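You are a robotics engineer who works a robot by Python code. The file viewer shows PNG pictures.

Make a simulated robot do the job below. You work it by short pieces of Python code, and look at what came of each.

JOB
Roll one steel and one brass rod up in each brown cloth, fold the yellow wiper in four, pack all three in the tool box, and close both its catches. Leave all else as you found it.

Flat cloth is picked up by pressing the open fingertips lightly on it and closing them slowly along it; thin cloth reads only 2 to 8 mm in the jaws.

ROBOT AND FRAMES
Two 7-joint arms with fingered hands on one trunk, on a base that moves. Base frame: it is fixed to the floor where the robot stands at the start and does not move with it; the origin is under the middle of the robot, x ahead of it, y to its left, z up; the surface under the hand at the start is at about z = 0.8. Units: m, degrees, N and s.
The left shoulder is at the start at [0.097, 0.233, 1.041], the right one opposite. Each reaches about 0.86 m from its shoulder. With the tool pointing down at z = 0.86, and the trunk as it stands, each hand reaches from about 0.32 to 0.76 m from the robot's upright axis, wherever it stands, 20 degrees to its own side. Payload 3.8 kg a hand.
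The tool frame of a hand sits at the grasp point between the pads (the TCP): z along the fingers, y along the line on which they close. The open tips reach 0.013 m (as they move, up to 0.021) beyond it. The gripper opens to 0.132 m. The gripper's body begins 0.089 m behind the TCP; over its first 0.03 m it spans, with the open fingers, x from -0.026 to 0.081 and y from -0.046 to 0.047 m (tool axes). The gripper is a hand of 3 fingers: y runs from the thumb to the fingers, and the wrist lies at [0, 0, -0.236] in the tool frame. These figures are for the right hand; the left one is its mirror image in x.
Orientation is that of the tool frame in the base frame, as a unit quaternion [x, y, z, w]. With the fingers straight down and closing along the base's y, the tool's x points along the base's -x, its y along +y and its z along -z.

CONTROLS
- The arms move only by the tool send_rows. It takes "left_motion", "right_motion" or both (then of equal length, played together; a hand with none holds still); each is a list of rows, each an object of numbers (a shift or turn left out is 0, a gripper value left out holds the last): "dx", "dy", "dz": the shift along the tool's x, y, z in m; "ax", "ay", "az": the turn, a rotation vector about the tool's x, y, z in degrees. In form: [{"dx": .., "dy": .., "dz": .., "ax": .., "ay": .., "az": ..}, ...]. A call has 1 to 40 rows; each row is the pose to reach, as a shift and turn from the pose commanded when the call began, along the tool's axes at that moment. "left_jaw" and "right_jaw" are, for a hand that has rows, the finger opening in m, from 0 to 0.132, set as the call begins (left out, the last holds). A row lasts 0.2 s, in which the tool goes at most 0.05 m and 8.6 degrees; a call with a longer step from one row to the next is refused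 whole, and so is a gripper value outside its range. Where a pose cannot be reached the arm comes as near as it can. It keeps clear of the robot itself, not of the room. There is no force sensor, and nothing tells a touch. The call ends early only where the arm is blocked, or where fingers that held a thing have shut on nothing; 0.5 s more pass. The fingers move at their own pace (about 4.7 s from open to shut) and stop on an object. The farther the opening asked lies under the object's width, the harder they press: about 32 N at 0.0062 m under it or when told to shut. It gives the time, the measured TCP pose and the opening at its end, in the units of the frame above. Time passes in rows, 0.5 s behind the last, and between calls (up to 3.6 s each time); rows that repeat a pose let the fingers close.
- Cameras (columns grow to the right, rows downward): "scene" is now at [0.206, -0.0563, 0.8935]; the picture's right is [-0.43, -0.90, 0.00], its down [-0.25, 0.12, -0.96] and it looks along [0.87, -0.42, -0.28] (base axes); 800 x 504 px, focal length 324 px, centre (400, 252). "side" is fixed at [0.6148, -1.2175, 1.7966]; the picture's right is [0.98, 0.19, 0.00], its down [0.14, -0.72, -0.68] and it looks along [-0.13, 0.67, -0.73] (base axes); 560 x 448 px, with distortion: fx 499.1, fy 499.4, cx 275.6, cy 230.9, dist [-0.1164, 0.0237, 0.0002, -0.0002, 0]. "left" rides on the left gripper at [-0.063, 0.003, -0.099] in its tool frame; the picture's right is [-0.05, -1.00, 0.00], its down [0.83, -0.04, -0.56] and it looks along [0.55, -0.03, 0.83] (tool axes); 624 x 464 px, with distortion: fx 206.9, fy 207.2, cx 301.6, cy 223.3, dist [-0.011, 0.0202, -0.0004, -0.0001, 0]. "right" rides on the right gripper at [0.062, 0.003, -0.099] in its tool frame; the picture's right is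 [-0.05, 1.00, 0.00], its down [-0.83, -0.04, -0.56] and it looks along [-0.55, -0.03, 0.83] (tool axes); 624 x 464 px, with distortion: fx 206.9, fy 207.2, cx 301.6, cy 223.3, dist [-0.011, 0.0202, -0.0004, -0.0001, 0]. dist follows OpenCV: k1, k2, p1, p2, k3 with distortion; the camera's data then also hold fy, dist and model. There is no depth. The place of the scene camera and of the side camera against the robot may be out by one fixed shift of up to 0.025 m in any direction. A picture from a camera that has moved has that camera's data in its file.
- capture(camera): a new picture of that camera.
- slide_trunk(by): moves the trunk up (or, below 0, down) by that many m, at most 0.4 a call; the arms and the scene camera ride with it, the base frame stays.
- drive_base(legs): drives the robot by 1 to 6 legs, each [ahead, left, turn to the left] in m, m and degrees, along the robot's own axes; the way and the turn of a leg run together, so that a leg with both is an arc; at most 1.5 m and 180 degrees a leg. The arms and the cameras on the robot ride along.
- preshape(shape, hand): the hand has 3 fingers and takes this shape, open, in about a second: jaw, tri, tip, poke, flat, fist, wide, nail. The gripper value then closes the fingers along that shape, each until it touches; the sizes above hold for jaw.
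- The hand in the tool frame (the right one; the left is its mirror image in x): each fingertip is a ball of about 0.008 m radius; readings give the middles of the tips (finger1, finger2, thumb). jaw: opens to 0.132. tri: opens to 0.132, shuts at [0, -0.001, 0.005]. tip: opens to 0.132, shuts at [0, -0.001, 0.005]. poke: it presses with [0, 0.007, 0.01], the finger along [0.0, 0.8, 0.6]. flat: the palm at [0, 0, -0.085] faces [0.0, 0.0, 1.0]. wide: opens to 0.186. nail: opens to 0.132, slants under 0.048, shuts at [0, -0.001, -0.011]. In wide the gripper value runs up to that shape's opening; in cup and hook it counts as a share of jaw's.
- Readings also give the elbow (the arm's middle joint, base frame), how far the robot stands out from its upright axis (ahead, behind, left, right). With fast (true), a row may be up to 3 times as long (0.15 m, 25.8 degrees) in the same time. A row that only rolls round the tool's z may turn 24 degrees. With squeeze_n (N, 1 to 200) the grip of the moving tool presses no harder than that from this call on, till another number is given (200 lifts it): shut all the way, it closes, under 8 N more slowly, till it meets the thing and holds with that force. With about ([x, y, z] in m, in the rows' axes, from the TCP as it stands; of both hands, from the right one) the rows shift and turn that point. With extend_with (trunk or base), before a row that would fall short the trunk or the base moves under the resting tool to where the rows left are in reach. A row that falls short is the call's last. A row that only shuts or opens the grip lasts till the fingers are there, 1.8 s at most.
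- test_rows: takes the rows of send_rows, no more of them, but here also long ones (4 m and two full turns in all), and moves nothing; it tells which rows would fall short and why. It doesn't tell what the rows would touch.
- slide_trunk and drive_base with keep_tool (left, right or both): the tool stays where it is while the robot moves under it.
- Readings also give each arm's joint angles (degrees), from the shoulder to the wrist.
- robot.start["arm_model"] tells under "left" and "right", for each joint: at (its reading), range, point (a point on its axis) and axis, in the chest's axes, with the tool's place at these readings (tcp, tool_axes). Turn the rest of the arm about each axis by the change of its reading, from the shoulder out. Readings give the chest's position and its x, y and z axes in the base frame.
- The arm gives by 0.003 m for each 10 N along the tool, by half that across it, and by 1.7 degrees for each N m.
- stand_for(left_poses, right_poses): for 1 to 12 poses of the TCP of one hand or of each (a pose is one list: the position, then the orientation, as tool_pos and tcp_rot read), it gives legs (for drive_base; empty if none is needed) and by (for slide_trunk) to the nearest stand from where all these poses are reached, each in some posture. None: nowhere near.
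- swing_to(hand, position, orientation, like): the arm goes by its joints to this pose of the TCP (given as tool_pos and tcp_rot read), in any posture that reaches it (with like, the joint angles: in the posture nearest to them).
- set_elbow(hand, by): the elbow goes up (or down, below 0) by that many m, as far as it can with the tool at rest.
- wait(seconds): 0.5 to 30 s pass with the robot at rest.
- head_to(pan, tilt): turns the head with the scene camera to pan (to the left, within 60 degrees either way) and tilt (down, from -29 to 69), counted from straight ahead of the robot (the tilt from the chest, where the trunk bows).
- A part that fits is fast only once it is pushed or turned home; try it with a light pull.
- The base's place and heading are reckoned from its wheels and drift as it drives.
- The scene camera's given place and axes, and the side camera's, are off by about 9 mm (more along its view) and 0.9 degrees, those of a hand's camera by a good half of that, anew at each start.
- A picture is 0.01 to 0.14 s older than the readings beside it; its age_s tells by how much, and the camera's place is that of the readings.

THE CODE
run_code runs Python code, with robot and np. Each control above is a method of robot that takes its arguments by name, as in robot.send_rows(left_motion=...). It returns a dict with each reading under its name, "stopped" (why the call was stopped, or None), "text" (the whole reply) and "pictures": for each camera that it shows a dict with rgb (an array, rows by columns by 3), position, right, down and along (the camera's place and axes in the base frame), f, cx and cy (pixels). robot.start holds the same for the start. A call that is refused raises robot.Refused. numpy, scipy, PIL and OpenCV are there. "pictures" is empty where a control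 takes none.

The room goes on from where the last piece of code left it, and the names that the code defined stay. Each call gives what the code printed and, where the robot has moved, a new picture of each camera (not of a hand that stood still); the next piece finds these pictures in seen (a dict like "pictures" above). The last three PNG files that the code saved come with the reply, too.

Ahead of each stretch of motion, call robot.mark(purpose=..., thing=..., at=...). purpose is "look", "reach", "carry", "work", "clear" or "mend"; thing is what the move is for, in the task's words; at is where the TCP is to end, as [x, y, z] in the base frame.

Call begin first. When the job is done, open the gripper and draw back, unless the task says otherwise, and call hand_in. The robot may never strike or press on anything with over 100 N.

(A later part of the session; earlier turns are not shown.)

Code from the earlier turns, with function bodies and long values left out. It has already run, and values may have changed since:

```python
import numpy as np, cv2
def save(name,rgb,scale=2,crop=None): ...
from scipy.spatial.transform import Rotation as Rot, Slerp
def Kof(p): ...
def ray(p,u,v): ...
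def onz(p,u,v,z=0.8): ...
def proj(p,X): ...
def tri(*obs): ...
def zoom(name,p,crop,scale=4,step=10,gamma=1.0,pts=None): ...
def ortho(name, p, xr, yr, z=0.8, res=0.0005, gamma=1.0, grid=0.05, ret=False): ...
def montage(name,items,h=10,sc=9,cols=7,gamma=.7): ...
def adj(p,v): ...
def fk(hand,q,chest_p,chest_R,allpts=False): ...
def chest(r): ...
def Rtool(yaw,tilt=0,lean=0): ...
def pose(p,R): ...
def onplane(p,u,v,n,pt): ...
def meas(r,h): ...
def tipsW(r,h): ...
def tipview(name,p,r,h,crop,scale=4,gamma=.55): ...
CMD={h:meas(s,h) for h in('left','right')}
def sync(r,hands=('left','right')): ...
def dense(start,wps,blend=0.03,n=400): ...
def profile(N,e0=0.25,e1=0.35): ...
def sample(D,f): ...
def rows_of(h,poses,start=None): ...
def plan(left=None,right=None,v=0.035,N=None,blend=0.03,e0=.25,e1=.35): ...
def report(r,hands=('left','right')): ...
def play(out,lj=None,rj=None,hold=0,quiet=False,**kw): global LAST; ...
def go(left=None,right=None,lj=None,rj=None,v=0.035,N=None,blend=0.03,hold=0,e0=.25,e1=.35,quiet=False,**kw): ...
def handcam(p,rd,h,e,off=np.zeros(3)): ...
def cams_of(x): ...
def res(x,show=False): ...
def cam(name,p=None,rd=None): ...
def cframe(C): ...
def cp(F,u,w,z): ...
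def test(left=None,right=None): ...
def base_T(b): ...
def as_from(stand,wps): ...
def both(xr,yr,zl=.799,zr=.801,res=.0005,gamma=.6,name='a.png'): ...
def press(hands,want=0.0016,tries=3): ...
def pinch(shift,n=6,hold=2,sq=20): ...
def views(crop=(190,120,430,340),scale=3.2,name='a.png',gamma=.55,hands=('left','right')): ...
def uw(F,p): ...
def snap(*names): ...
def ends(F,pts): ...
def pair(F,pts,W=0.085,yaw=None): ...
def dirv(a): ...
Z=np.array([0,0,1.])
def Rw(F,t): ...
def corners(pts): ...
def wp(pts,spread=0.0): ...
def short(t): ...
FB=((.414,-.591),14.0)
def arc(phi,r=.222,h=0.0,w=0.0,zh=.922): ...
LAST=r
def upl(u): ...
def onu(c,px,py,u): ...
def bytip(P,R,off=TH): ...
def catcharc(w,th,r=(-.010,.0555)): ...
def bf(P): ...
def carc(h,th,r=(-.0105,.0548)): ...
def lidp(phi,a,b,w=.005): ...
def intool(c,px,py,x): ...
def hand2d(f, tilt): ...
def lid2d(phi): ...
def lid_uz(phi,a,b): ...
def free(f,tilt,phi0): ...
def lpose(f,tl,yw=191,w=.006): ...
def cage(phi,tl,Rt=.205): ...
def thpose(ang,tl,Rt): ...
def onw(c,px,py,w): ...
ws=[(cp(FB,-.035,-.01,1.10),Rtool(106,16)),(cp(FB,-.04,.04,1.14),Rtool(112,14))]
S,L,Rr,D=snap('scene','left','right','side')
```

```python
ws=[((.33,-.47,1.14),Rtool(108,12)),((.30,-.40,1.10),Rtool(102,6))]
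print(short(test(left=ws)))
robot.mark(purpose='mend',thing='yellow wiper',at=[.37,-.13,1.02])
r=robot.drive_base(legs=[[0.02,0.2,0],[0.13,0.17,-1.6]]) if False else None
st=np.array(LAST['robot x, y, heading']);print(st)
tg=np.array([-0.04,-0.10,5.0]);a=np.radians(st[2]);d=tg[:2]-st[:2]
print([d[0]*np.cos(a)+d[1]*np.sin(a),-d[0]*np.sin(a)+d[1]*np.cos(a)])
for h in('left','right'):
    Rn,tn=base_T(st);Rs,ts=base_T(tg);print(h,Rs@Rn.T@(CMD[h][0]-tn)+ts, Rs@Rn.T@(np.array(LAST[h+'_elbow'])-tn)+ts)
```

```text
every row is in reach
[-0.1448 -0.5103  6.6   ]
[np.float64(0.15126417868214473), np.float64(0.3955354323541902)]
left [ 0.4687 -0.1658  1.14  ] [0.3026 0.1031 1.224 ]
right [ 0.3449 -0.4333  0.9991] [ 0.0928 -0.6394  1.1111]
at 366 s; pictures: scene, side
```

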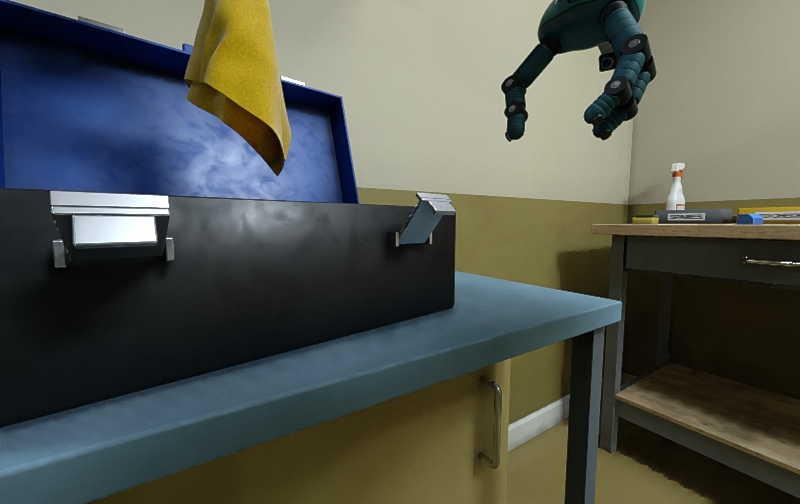

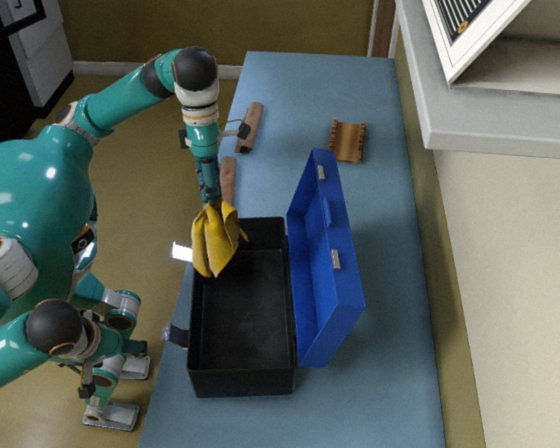

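```python
robot.mark(purpose='mend',thing='yellow wiper',at=[.39,-.13,1.14])
go(left=[((.30,-.52,1.135),Rtool(99,12))],v=.03)
r=robot.drive_base(legs=[[0.151,0.395,-1.6]]);LAST=r;sync(r);print(r['robot x, y, heading'],r['stopped'])
r=robot.head_to(pan=-8,tilt=12);LAST=r;sync(r)
print(CMD['left'][0],CMD['right'][0])
```

```text
left at [ 0.3004 -0.5197  1.1341] err mm [ 0.4  0.3 -0.9] rot err [ 0.2 -0.2 -0.1] w 0.0 q [150.1, 39.0, -64.3, 74.9, -60.5, 103.9, -7.6]
t 368.2 stopped None chest [-0.0951, -0.5045, 1.0304]
[-0.0316, -0.1001, 4.4] None
[ 0.4102 -0.126   1.1345] [ 0.3488 -0.4366  0.999 ]
at 374 s; pictures: scene, right, left, side
```

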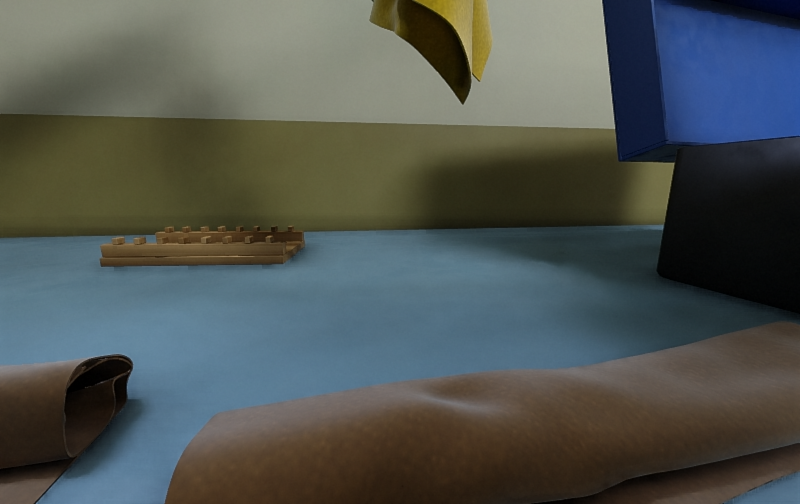

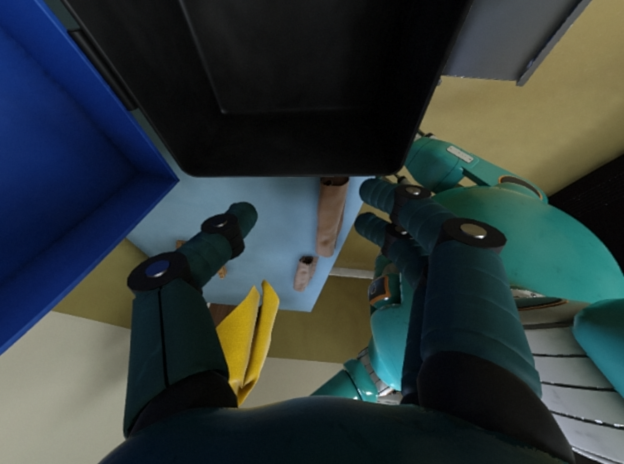

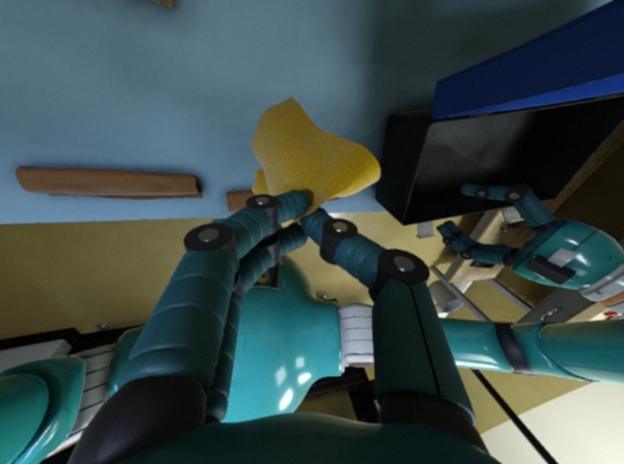

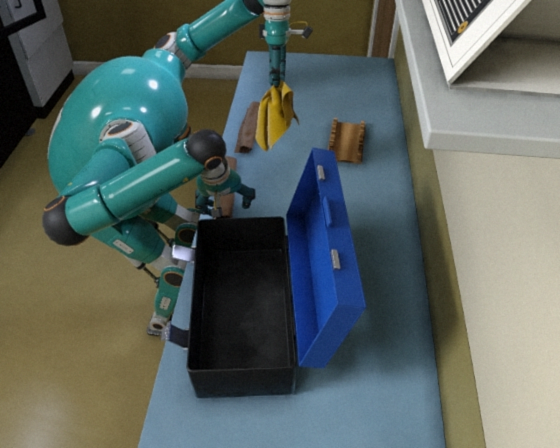

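```python
S,L,Rr,D=snap('scene','left','right','side')
for k,a,b in(('I1',(464,104),(265,281)),('I2',(479,81),(254,286))):
    q=tri((S,*a),(Rr,*b));print(k,q)
print(tri((L,290,98),(D,299,123)))
zoom('a.png',Rr,(200,260,300,420),6,gamma=.6)
zoom('b.png',D,(245,70,315,160),11,gamma=.7)
zoom('c.png',S,(350,0,520,120),7,gamma=.6)
```

```text
I1 (array([ 0.3793, -0.1534,  0.9404]), [0.0022, 0.0022])
I2 (array([ 0.3958, -0.1671,  0.9573]), [0.0012, 0.0012])
(array([ 0.4695, -0.1301,  1.0252]), [0.0006, 0.0006])
at 380 s; pictures: a.png, b.png, c.png
```

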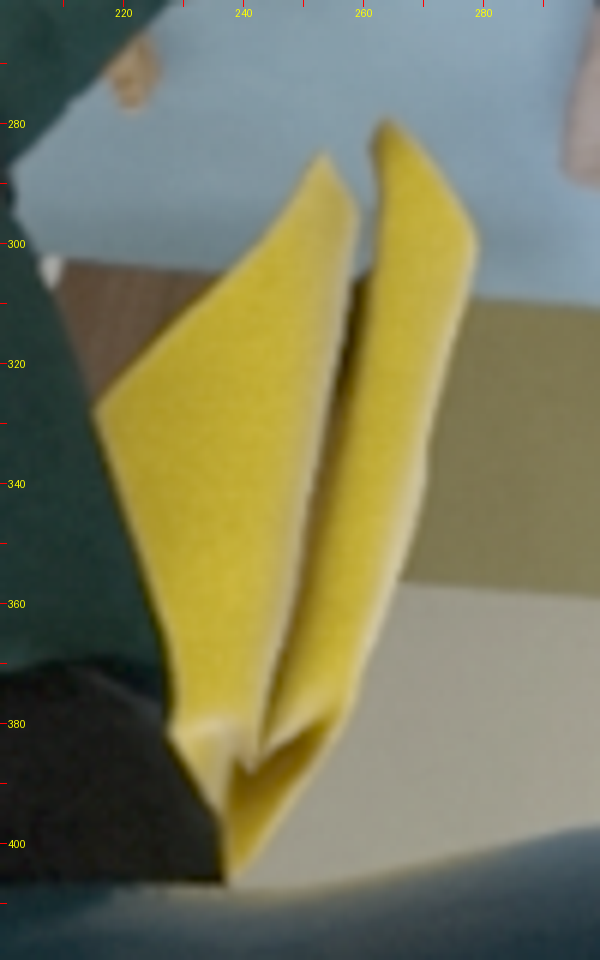

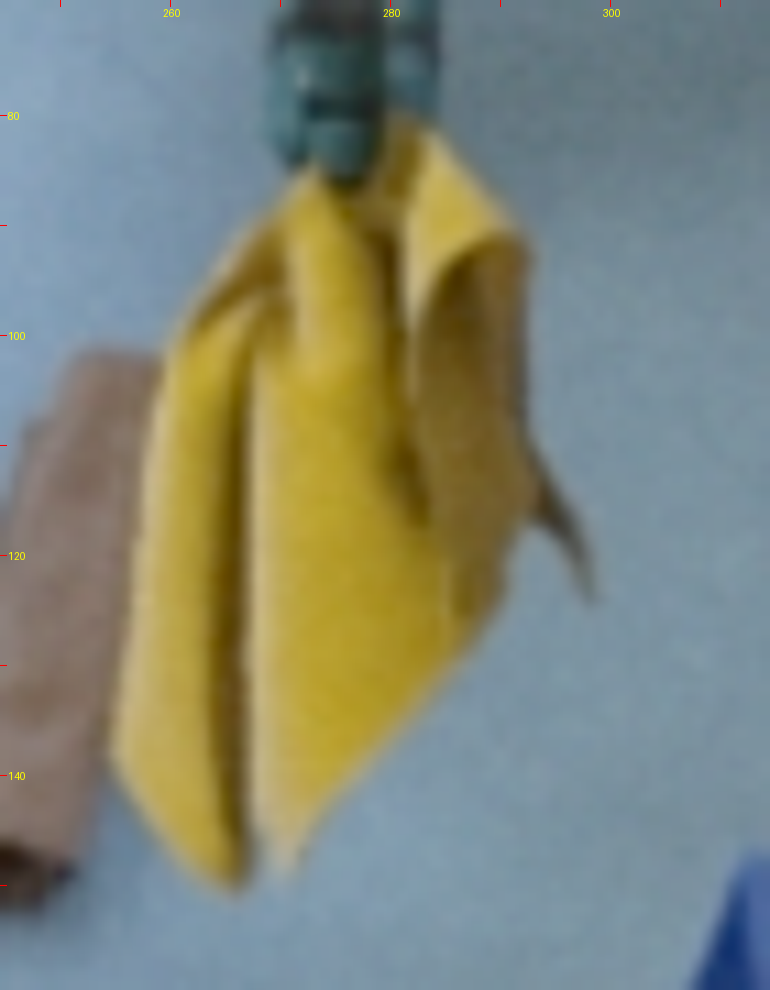

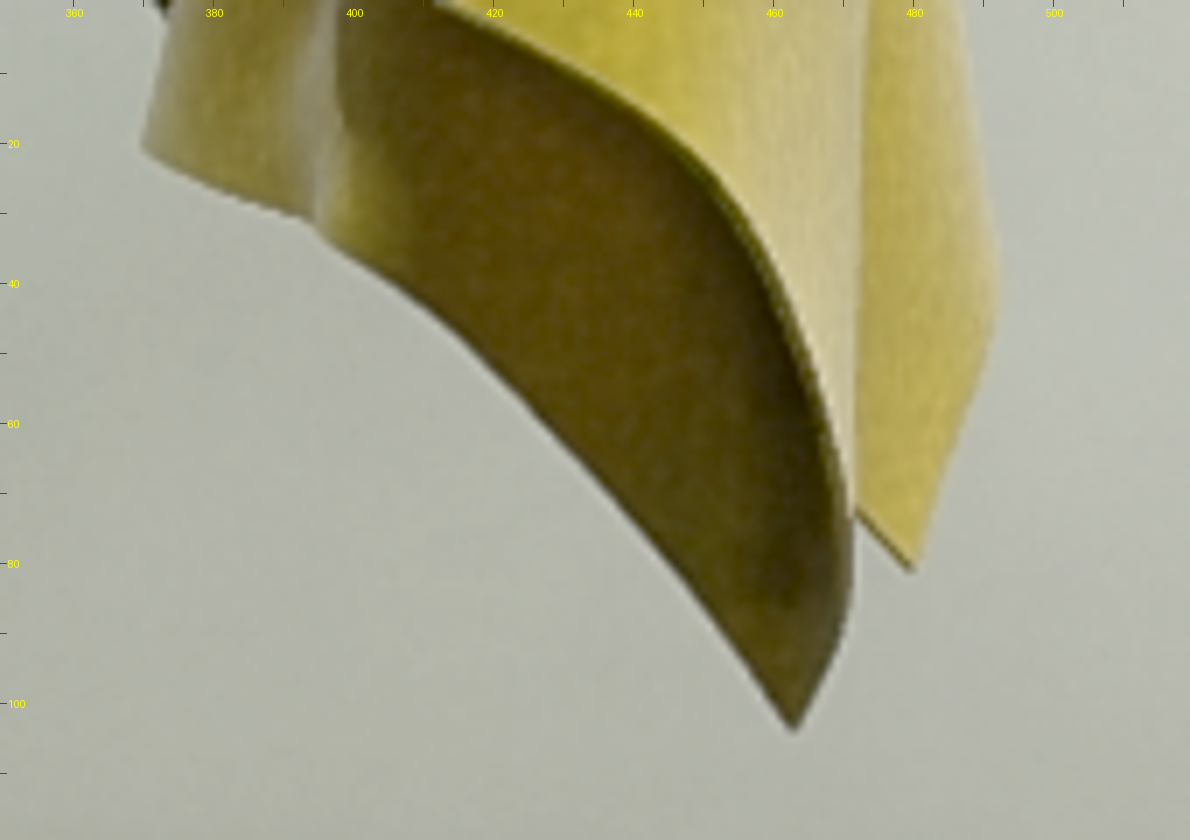

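```python
print(LAST['left_joint angles'],np.round(CMD['left'][1],2))
Lp=np.array([.42,-.04,1.105]);RLh=Rtool(47,12)
O1=Lp+Rot.from_euler('z',47-96.8,degrees=True).apply([.0593,-.004,-.109]);print(O1)
for yw,ln in((184,-75),(175,-75),(170,-70),(184,-60)):
    Rg=Rtool(yw,0,ln)
    pre=O1-.05*Rg[:,2]+.01*Z
    wr=[(np.array([.38,-.30,1.02]),Rtool(188,3,-45)),(pre,Rg),(O1+.01*Z,Rg)]
    wl=[(Lp,RLh)]*3
    print(yw,ln,np.round(Rg[:,2],2),short(test(left=wl,right=wr)))
```

```text
[150.1, 38.8, -64.4, 74.7, -60.5, 104.0, -7.6] [[-0.99 -0.12  0.03]
 [-0.12  0.97 -0.2 ]
 [-0.   -0.21 -0.98]]
[ 0.4552 -0.0879  0.996 ]
184 -75 [-0.07  0.96 -0.26] every row is in reach
175 -75 [ 0.08  0.96 -0.26] every row is in reach
170 -70 [ 0.16  0.93 -0.34] every row is in reach
184 -60 [-0.06  0.86 -0.5 ] every row is in reach
at 385 s; pictures: scene, side
```

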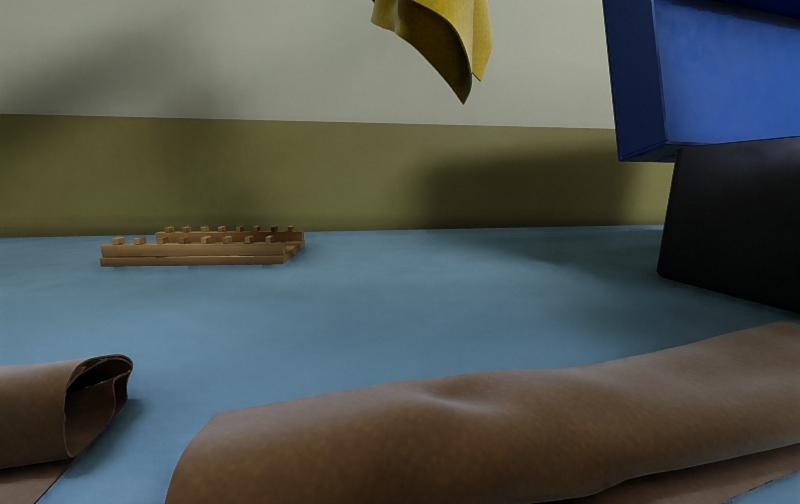

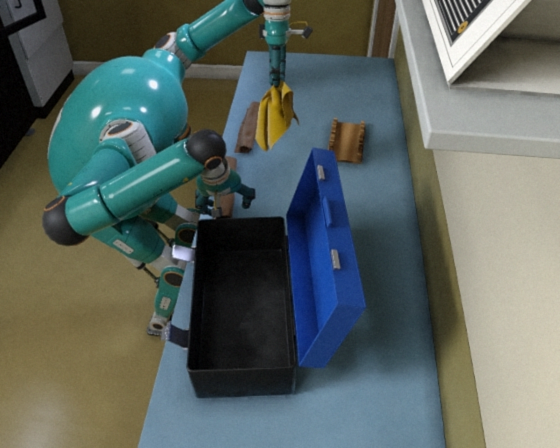

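```python
Lp=np.array([.40,-.02,1.10]);O1=Lp+Rot.from_euler('z',47-96.8,degrees=True).apply([.0593,-.004,-.109])
Rg=Rtool(172,0,-70);pre=O1-.06*Rg[:,2]+.008*Z
wr=[(np.array([.37,-.30,1.02]),Rtool(186,3,-42)),(pre,Rg)];wl=[(np.array([.405,-.05,1.115]),Rtool(65,12)),(Lp,RLh)]
print(short(test(left=wl,right=wr)))
robot.mark(purpose='mend',thing='yellow wiper',at=list(pre))
r=robot.head_to(pan=0,tilt=-6);LAST=r
go(left=wl,right=wr,rj=.04,v=.03)
S,L,Rr,D=snap('scene','left','right','side')
zoom('a.png',Rr,(180,100,430,330),4,gamma=.6)
zoom('b.png',S,(280,20,560,300),4,gamma=.6)
print(LAST['right_elbow'])
```

```text
every row is in reach
left at [ 0.4002 -0.0203  1.0995] err mm [ 0.2 -0.3 -0.5] rot err [ 0.  -0.   0.4] w 0.0 q [143.6, 52.9, -66.3, 84.2, -52.4, 108.7, -61.6]
right at [ 0.4273 -0.1232  1.0199] err mm [-0.1  0.5  0.4] rot err [ 0.1  0.1 -0.1] w 0.0382 q [125.2, 96.5, -86.2, 129.1, 155.2, -22.6, -144.9]
t 395.2 stopped None chest [0.0155, -0.0968, 1.0303]
[0.2379, -0.5961, 1.125]
at 397 s; pictures: scene, right, left, side, a.png, b.png
```

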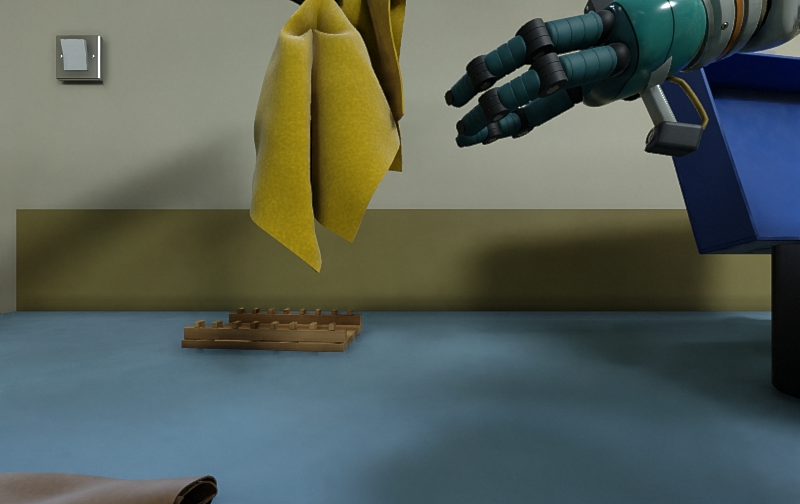

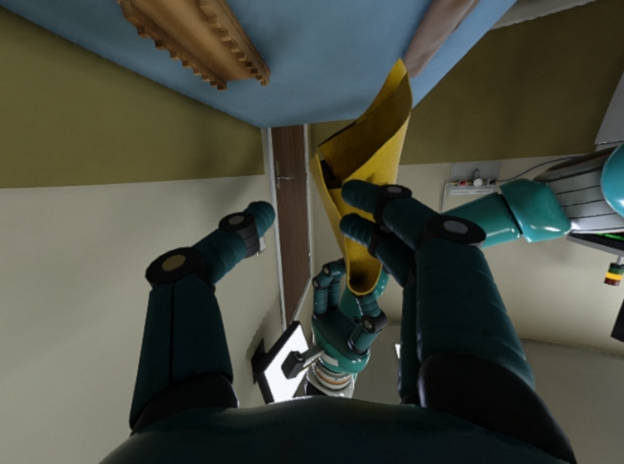

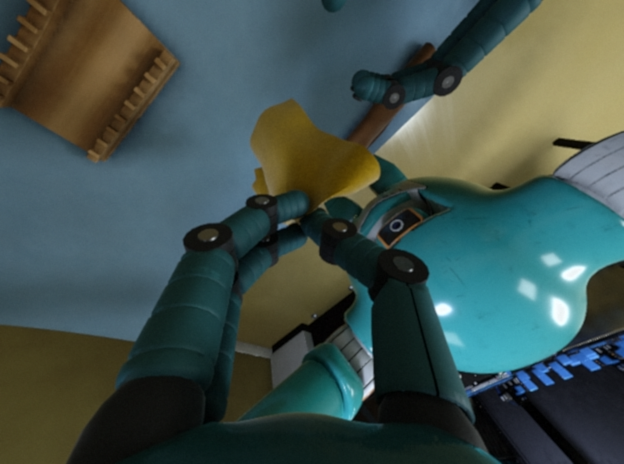

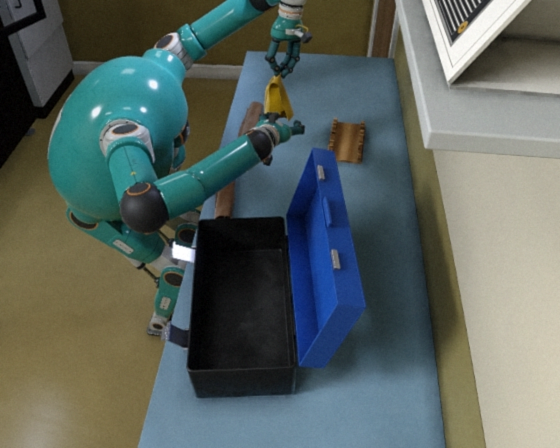

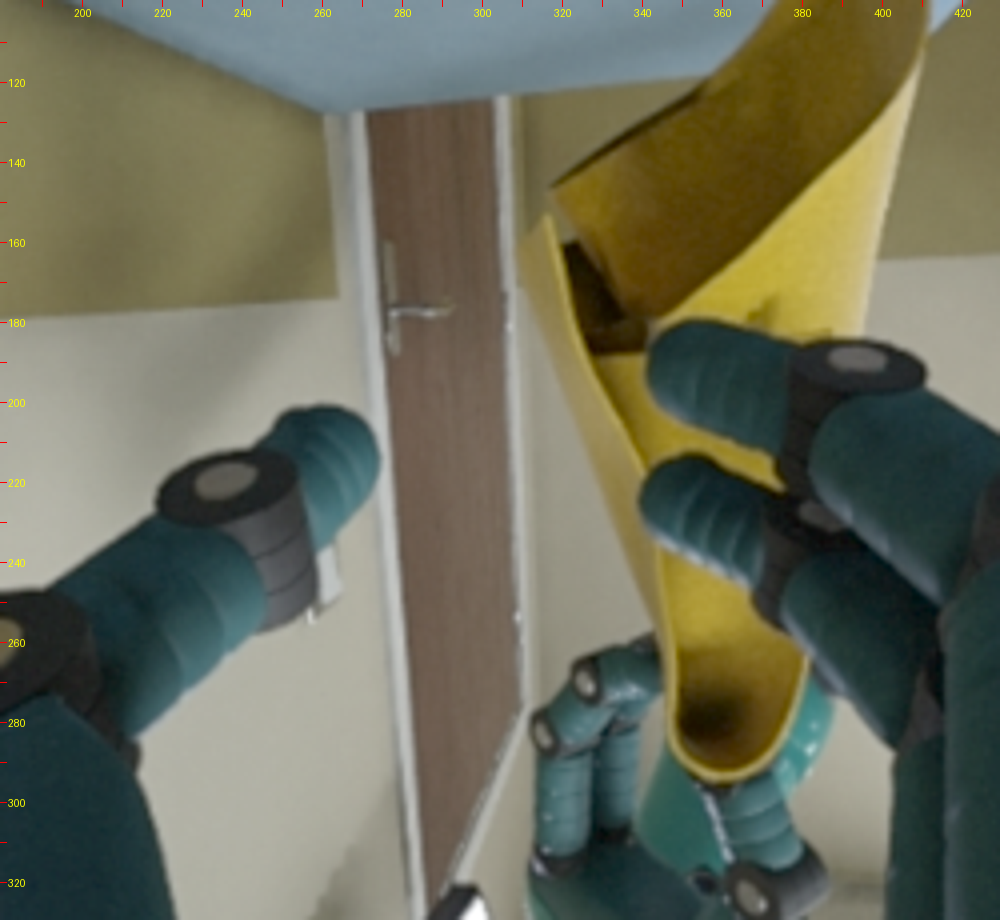

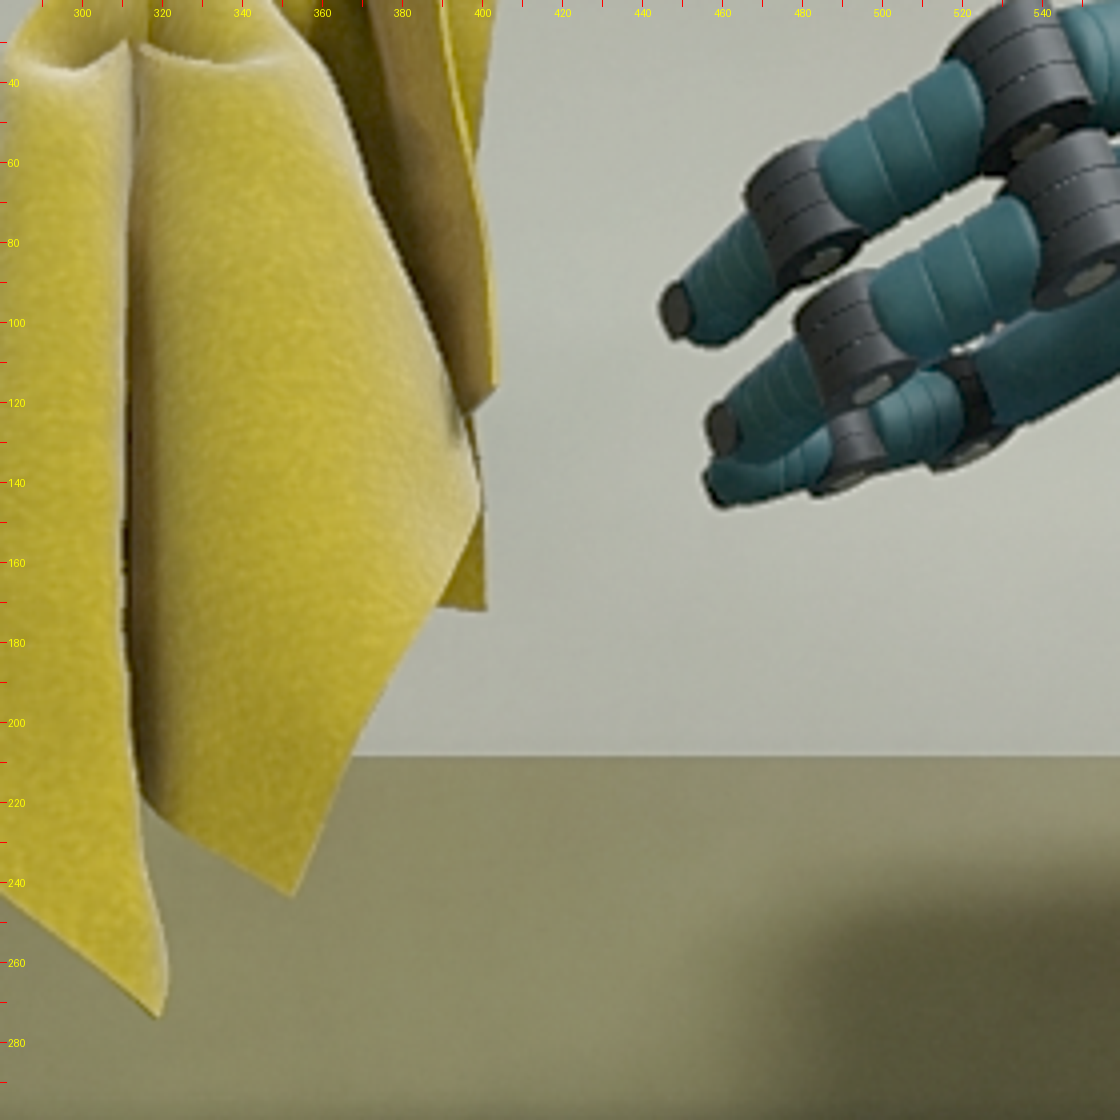

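```python
pR,RRt=meas(LAST,'right')
def tl_(P): return np.round(RRt.T@(P-pR),4)
for k,a,b in(('O1',(401,172),(316.5,153)),('O2',(403.5,116),(372,184)),('fl2',(399.5,146),(345,178)),('I2',(353,243),(403,68)),('I1',(319,274),(399,58))):
    q=tri((S,*a),(Rr,*b));print(k,q,tl_(q[0]))
q=tri((L,292,99),(Rr,316.5,153));print(q,tl_(q[0]))
q=tri((L,292,99),(S,401,172));print(q,tl_(q[0]))
# the flap's two edges
for b in((327,190),(340,217),(346,260),(309,165)):
    best=None
    print(b,tl_(np.array(Rr['position'])),np.round(RRt.T@(ray(Rr,*b)[1] if isinstance(ray(Rr,*b),tuple) else ray(Rr,*b)),3))
```

```text
O1 (array([ 0.4253, -0.0645,  0.9813]), [0.0003, 0.0003]) [0.0167 0.0102 0.0675]
O2 (array([ 0.382 , -0.0694,  1.0077]), [0.0007, 0.0007]) [-0.0044  0.0524  0.0483]
fl2 (array([ 0.4037, -0.0651,  0.9988]), [0.0031, 0.0031]) [0.0015 0.0315 0.0582]
I2 (array([ 0.3573, -0.0413,  0.922 ]), [0.0015, 0.0015]) [0.068  0.0806 0.1004]
I1 (array([ 0.3556, -0.0205,  0.9048]), [0.0, 0.0]) [0.0772 0.0852 0.1254]
(array([ 0.4283, -0.0696,  0.9808]), [0.0034, 0.0034]) [0.0187 0.0064 0.0633]
(array([ 0.4321, -0.0668,  0.9835]), [0.0029, 0.0029]) [0.015  0.0031 0.0656]
(327, 190) [ 0.0641  0.0005 -0.1028] [-0.424  0.098  0.901]
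(340, 217) [ 0.0641  0.0005 -0.1028] [-0.534  0.154  0.831]
(346, 260) [ 0.0641  0.0005 -0.1028] [-0.691  0.171  0.703]
(309, 165) [ 0.0641  0.0005 -0.1028] [-0.315  0.018  0.949]
at 397 s; pictures: none, as the robot has not moved
```

```python
p0,R0=CMD['right']
def rel(h,d,R=None): return (CMD[h][0]+CMD[h][1]@np.array(d),CMD[h][1] if R is None else R)
robot.mark(purpose='mend',thing='yellow wiper',at=list(rel('right',(.006,.006,.072))[0]))
go(right=[rel('right',(.006,.004,.035)),rel('right',(.006,.005,.072))],rj=.022,v=.012)
S,L,Rr=snap('scene','left','right')
tipview('a.png',Rr,LAST,'right',(220,130,420,300),5)
zoom('b.png',S,(320,60,500,220),6,gamma=.6)
zoom('c.png',L,(230,50,400,200),6,gamma=.6)
```

```text
right at [ 0.4318 -0.0578  0.9891] err mm [ 0.2  0.2 -0.2] rot err [ 0.1  0.1 -0.1] w 0.0217 q [123.5, 83.6, -87.5, 128.3, 133.2, -11.7, -124.8]
t 400.2 stopped None chest [0.0154, -0.0969, 1.0313]
at 400 s; pictures: scene, right, side, a.png, b.png, c.png
```

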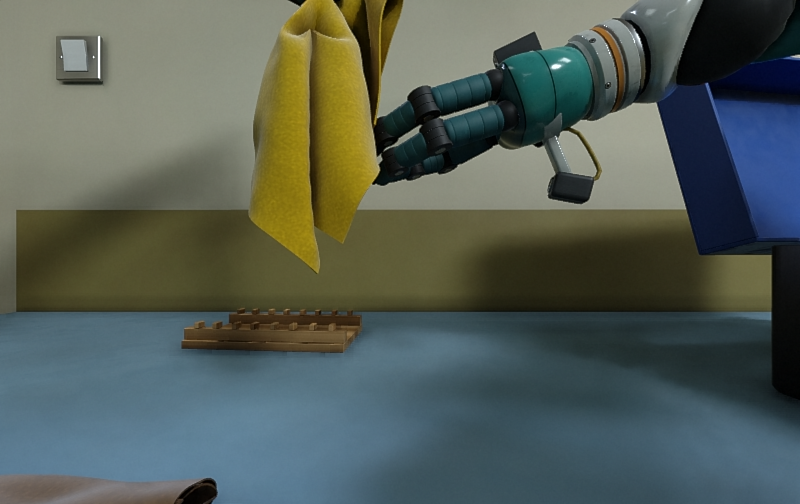

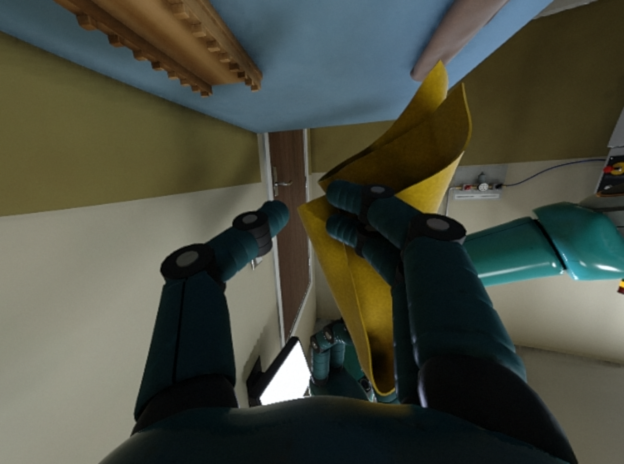

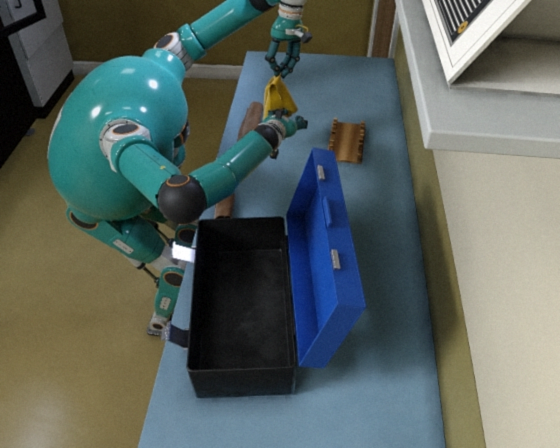

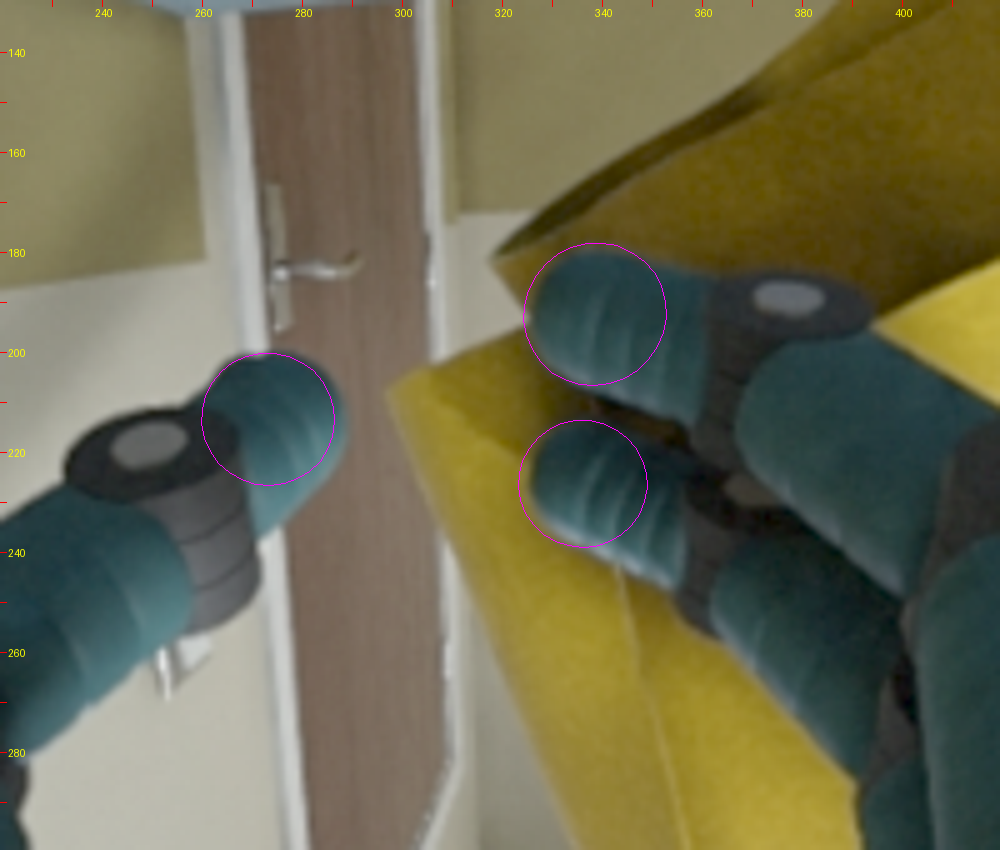

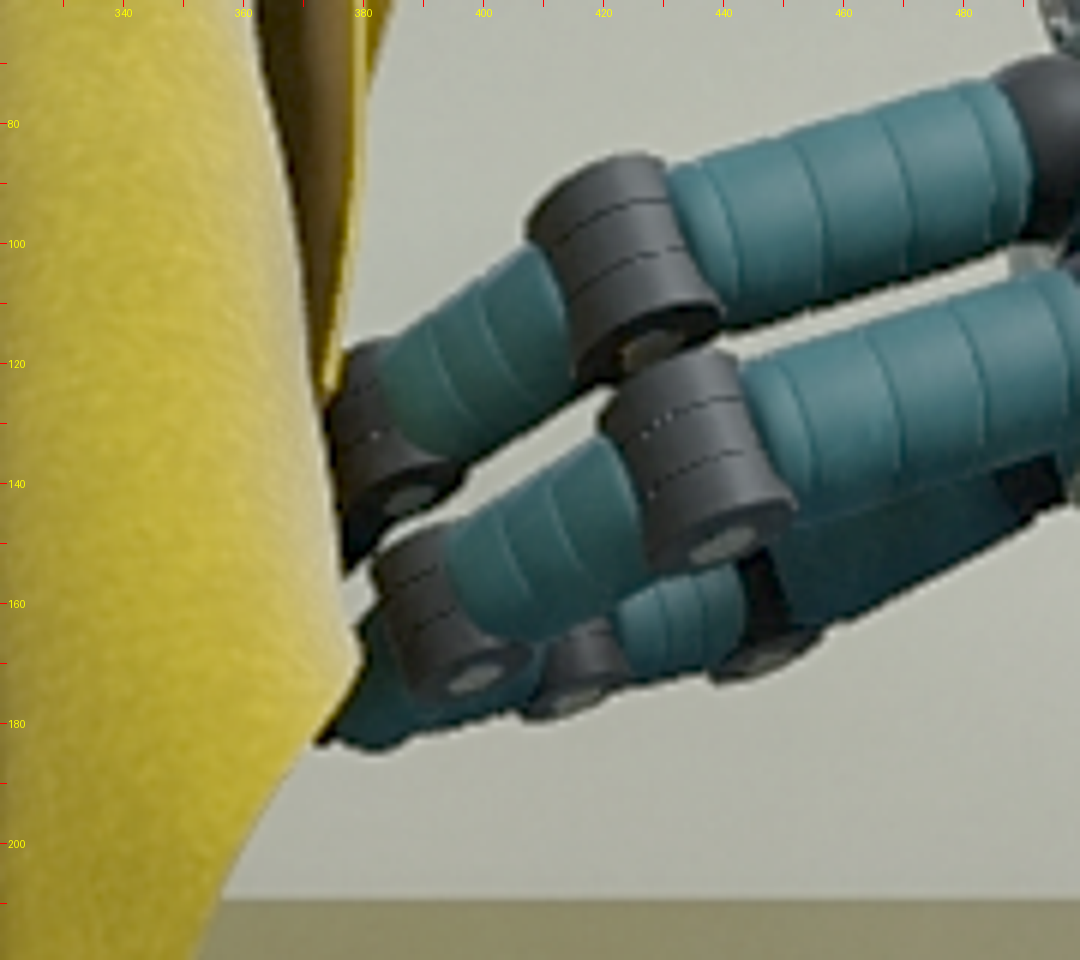

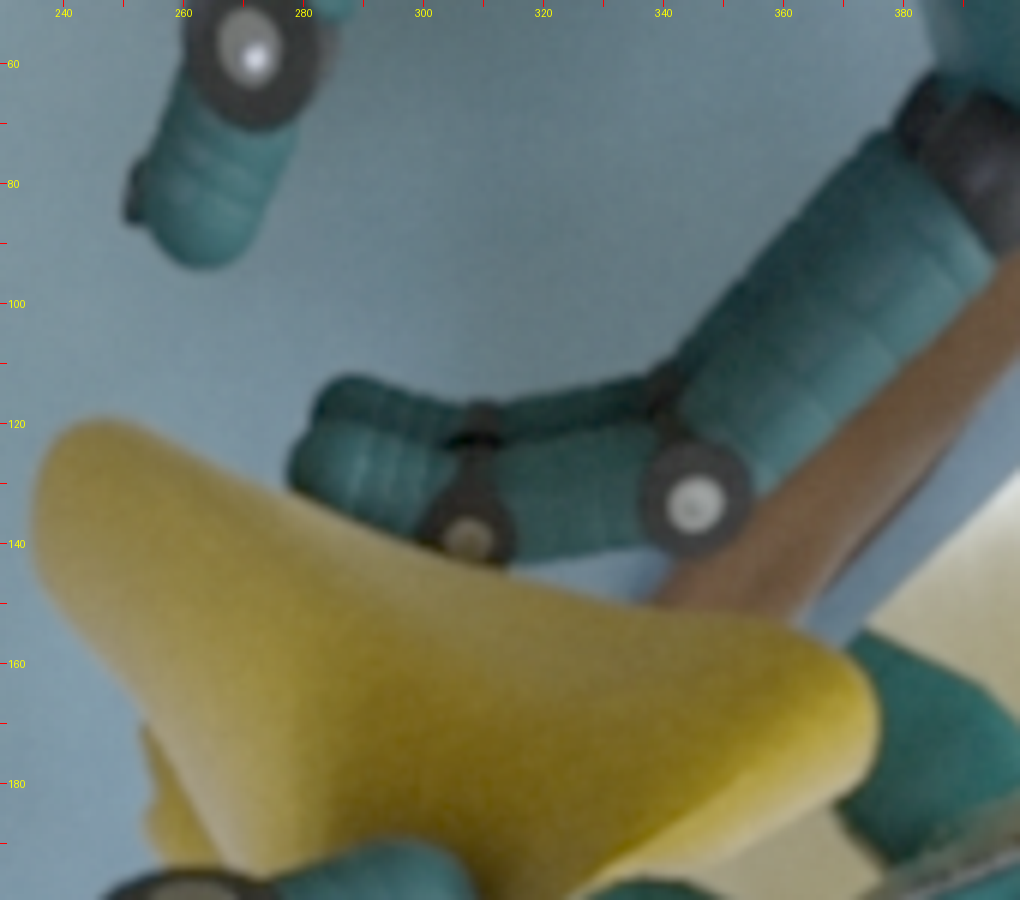

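```python
robot.mark(purpose='mend',thing='yellow wiper',at=list(rel('right',(.03,0,-.03))[0]))
go(right=[rel('right',(.008,-.003,-.028)),rel('right',(.032,-.002,-.034))],rj=.03,v=.014,blend=.01)
S,L,Rr=snap('scene','left','right')
tipview('a.png',Rr,LAST,'right',(220,130,420,330),5)
zoom('b.png',S,(320,60,500,240),6,gamma=.6)
zoom('c.png',L,(230,50,400,200),6,gamma=.6)
```

```text
right at [ 0.4273 -0.1008  0.9708] err mm [-0.3 -0.  -0. ] rot err [ 0.1 -0.1 -0.1] w 0.0293 q [108.4, 90.4, -75.2, 130.2, 140.7, -16.6, -137.1]
t 402.1 stopped None chest [0.0154, -0.0969, 1.0313]
at 404 s; pictures: scene, right, side, a.png, b.png, c.png
```

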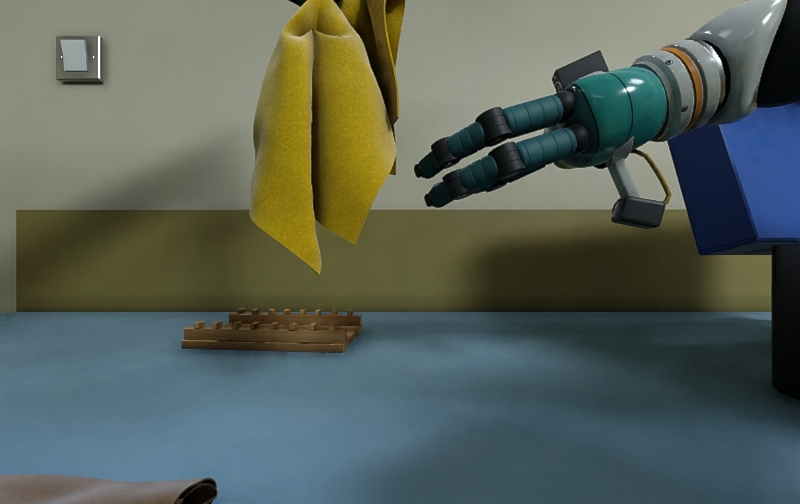

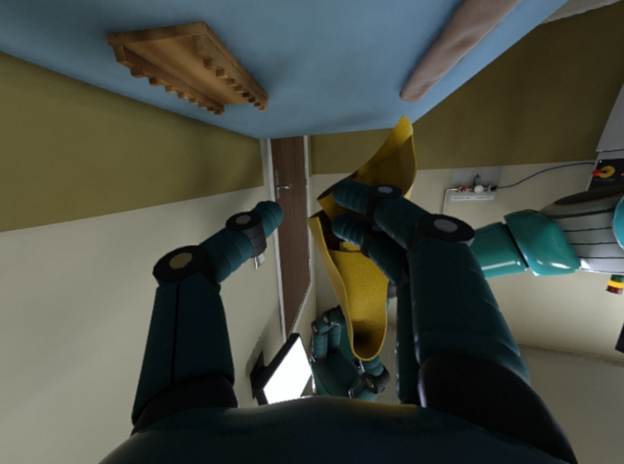

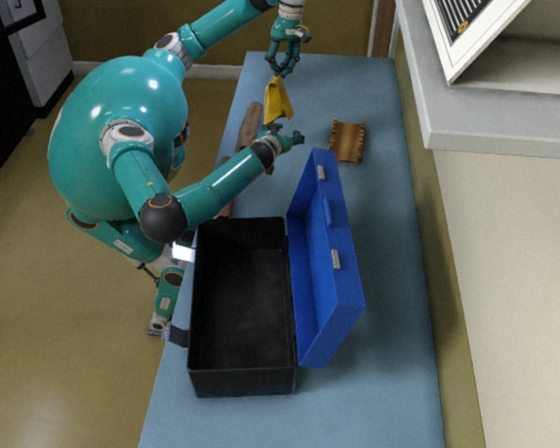

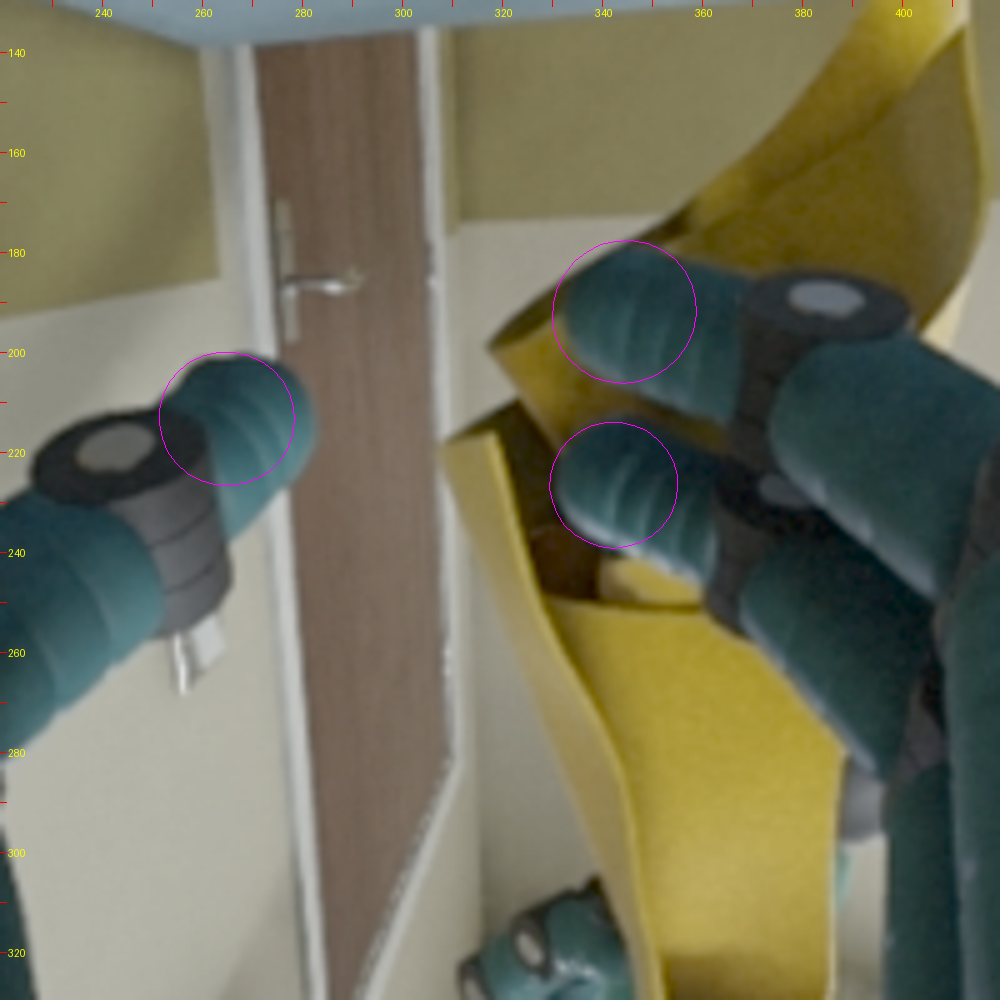

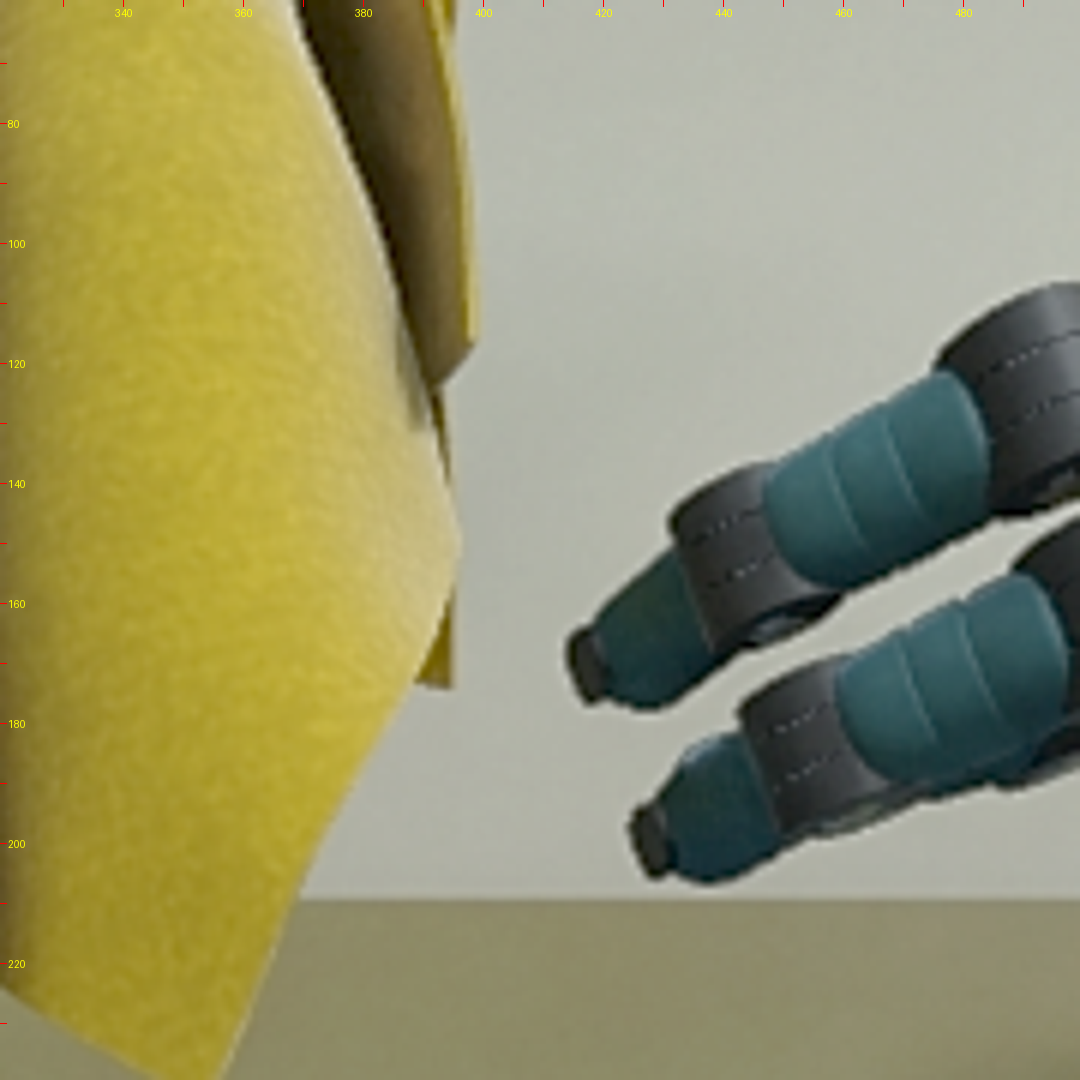

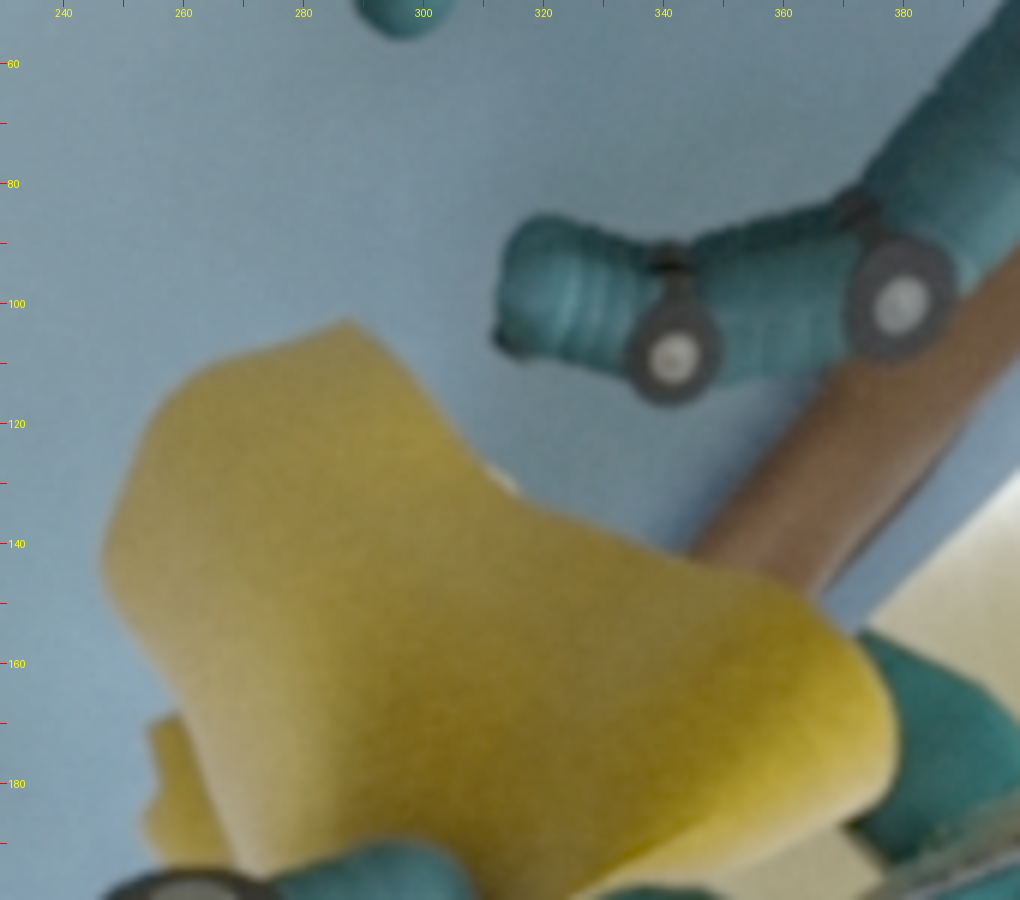

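```python
pR,RRt=meas(LAST,'right')
q=tri((S,395,174),(Rr,318.5,216.5));o=tl_(q[0]);print(q,o)
q2=tri((L,288,102.5),(Rr,318.5,216.5));print(q2,tl_(q2[0]))
o=(o+tl_(q2[0]))/2
a=(o[0]+.024,o[1]+.003,o[2]-.012);b=(o[0]+.020,o[1]+.003,o[2]+.007);c=(o[0]-.011,o[1]+.002,o[2]+.007)
print(a,b,c)
robot.mark(purpose='mend',thing='yellow wiper',at=list(rel('right',c)[0]))
go(right=[rel('right',a),rel('right',b),rel('right',c)],v=.009,blend=.005)
S,L,Rr=snap('scene','left','right')
tipview('a.png',Rr,LAST,'right',(220,130,420,330),5)
zoom('c.png',L,(230,50,400,200),6,gamma=.6)
```

```text
(array([ 0.4237, -0.0598,  0.9807]), [0.0, 0.0]) [-0.0229  0.0093  0.0343]
(array([ 0.4275, -0.0652,  0.9789]), [0.0043, 0.0043]) [-0.0197  0.0048  0.0304]
(np.float64(0.002700000000000001), np.float64(0.01005), np.float64(0.020349999999999997)) (np.float64(-0.001299999999999999), np.float64(0.01005), np.float64(0.039349999999999996)) (np.float64(-0.032299999999999995), np.float64(0.009049999999999999), np.float64(0.039349999999999996))
right at [ 0.425  -0.0519  0.9877] err mm [-0.3  0.1 -0. ] rot err [-0.   0.  -0.1] w 0.0293 q [125.0, 82.9, -89.2, 129.6, 127.8, -10.0, -119.0]
t 407.1 stopped None chest [0.0153, -0.0969, 1.0313]
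at 409 s; pictures: scene, right, side, a.png, c.png
```

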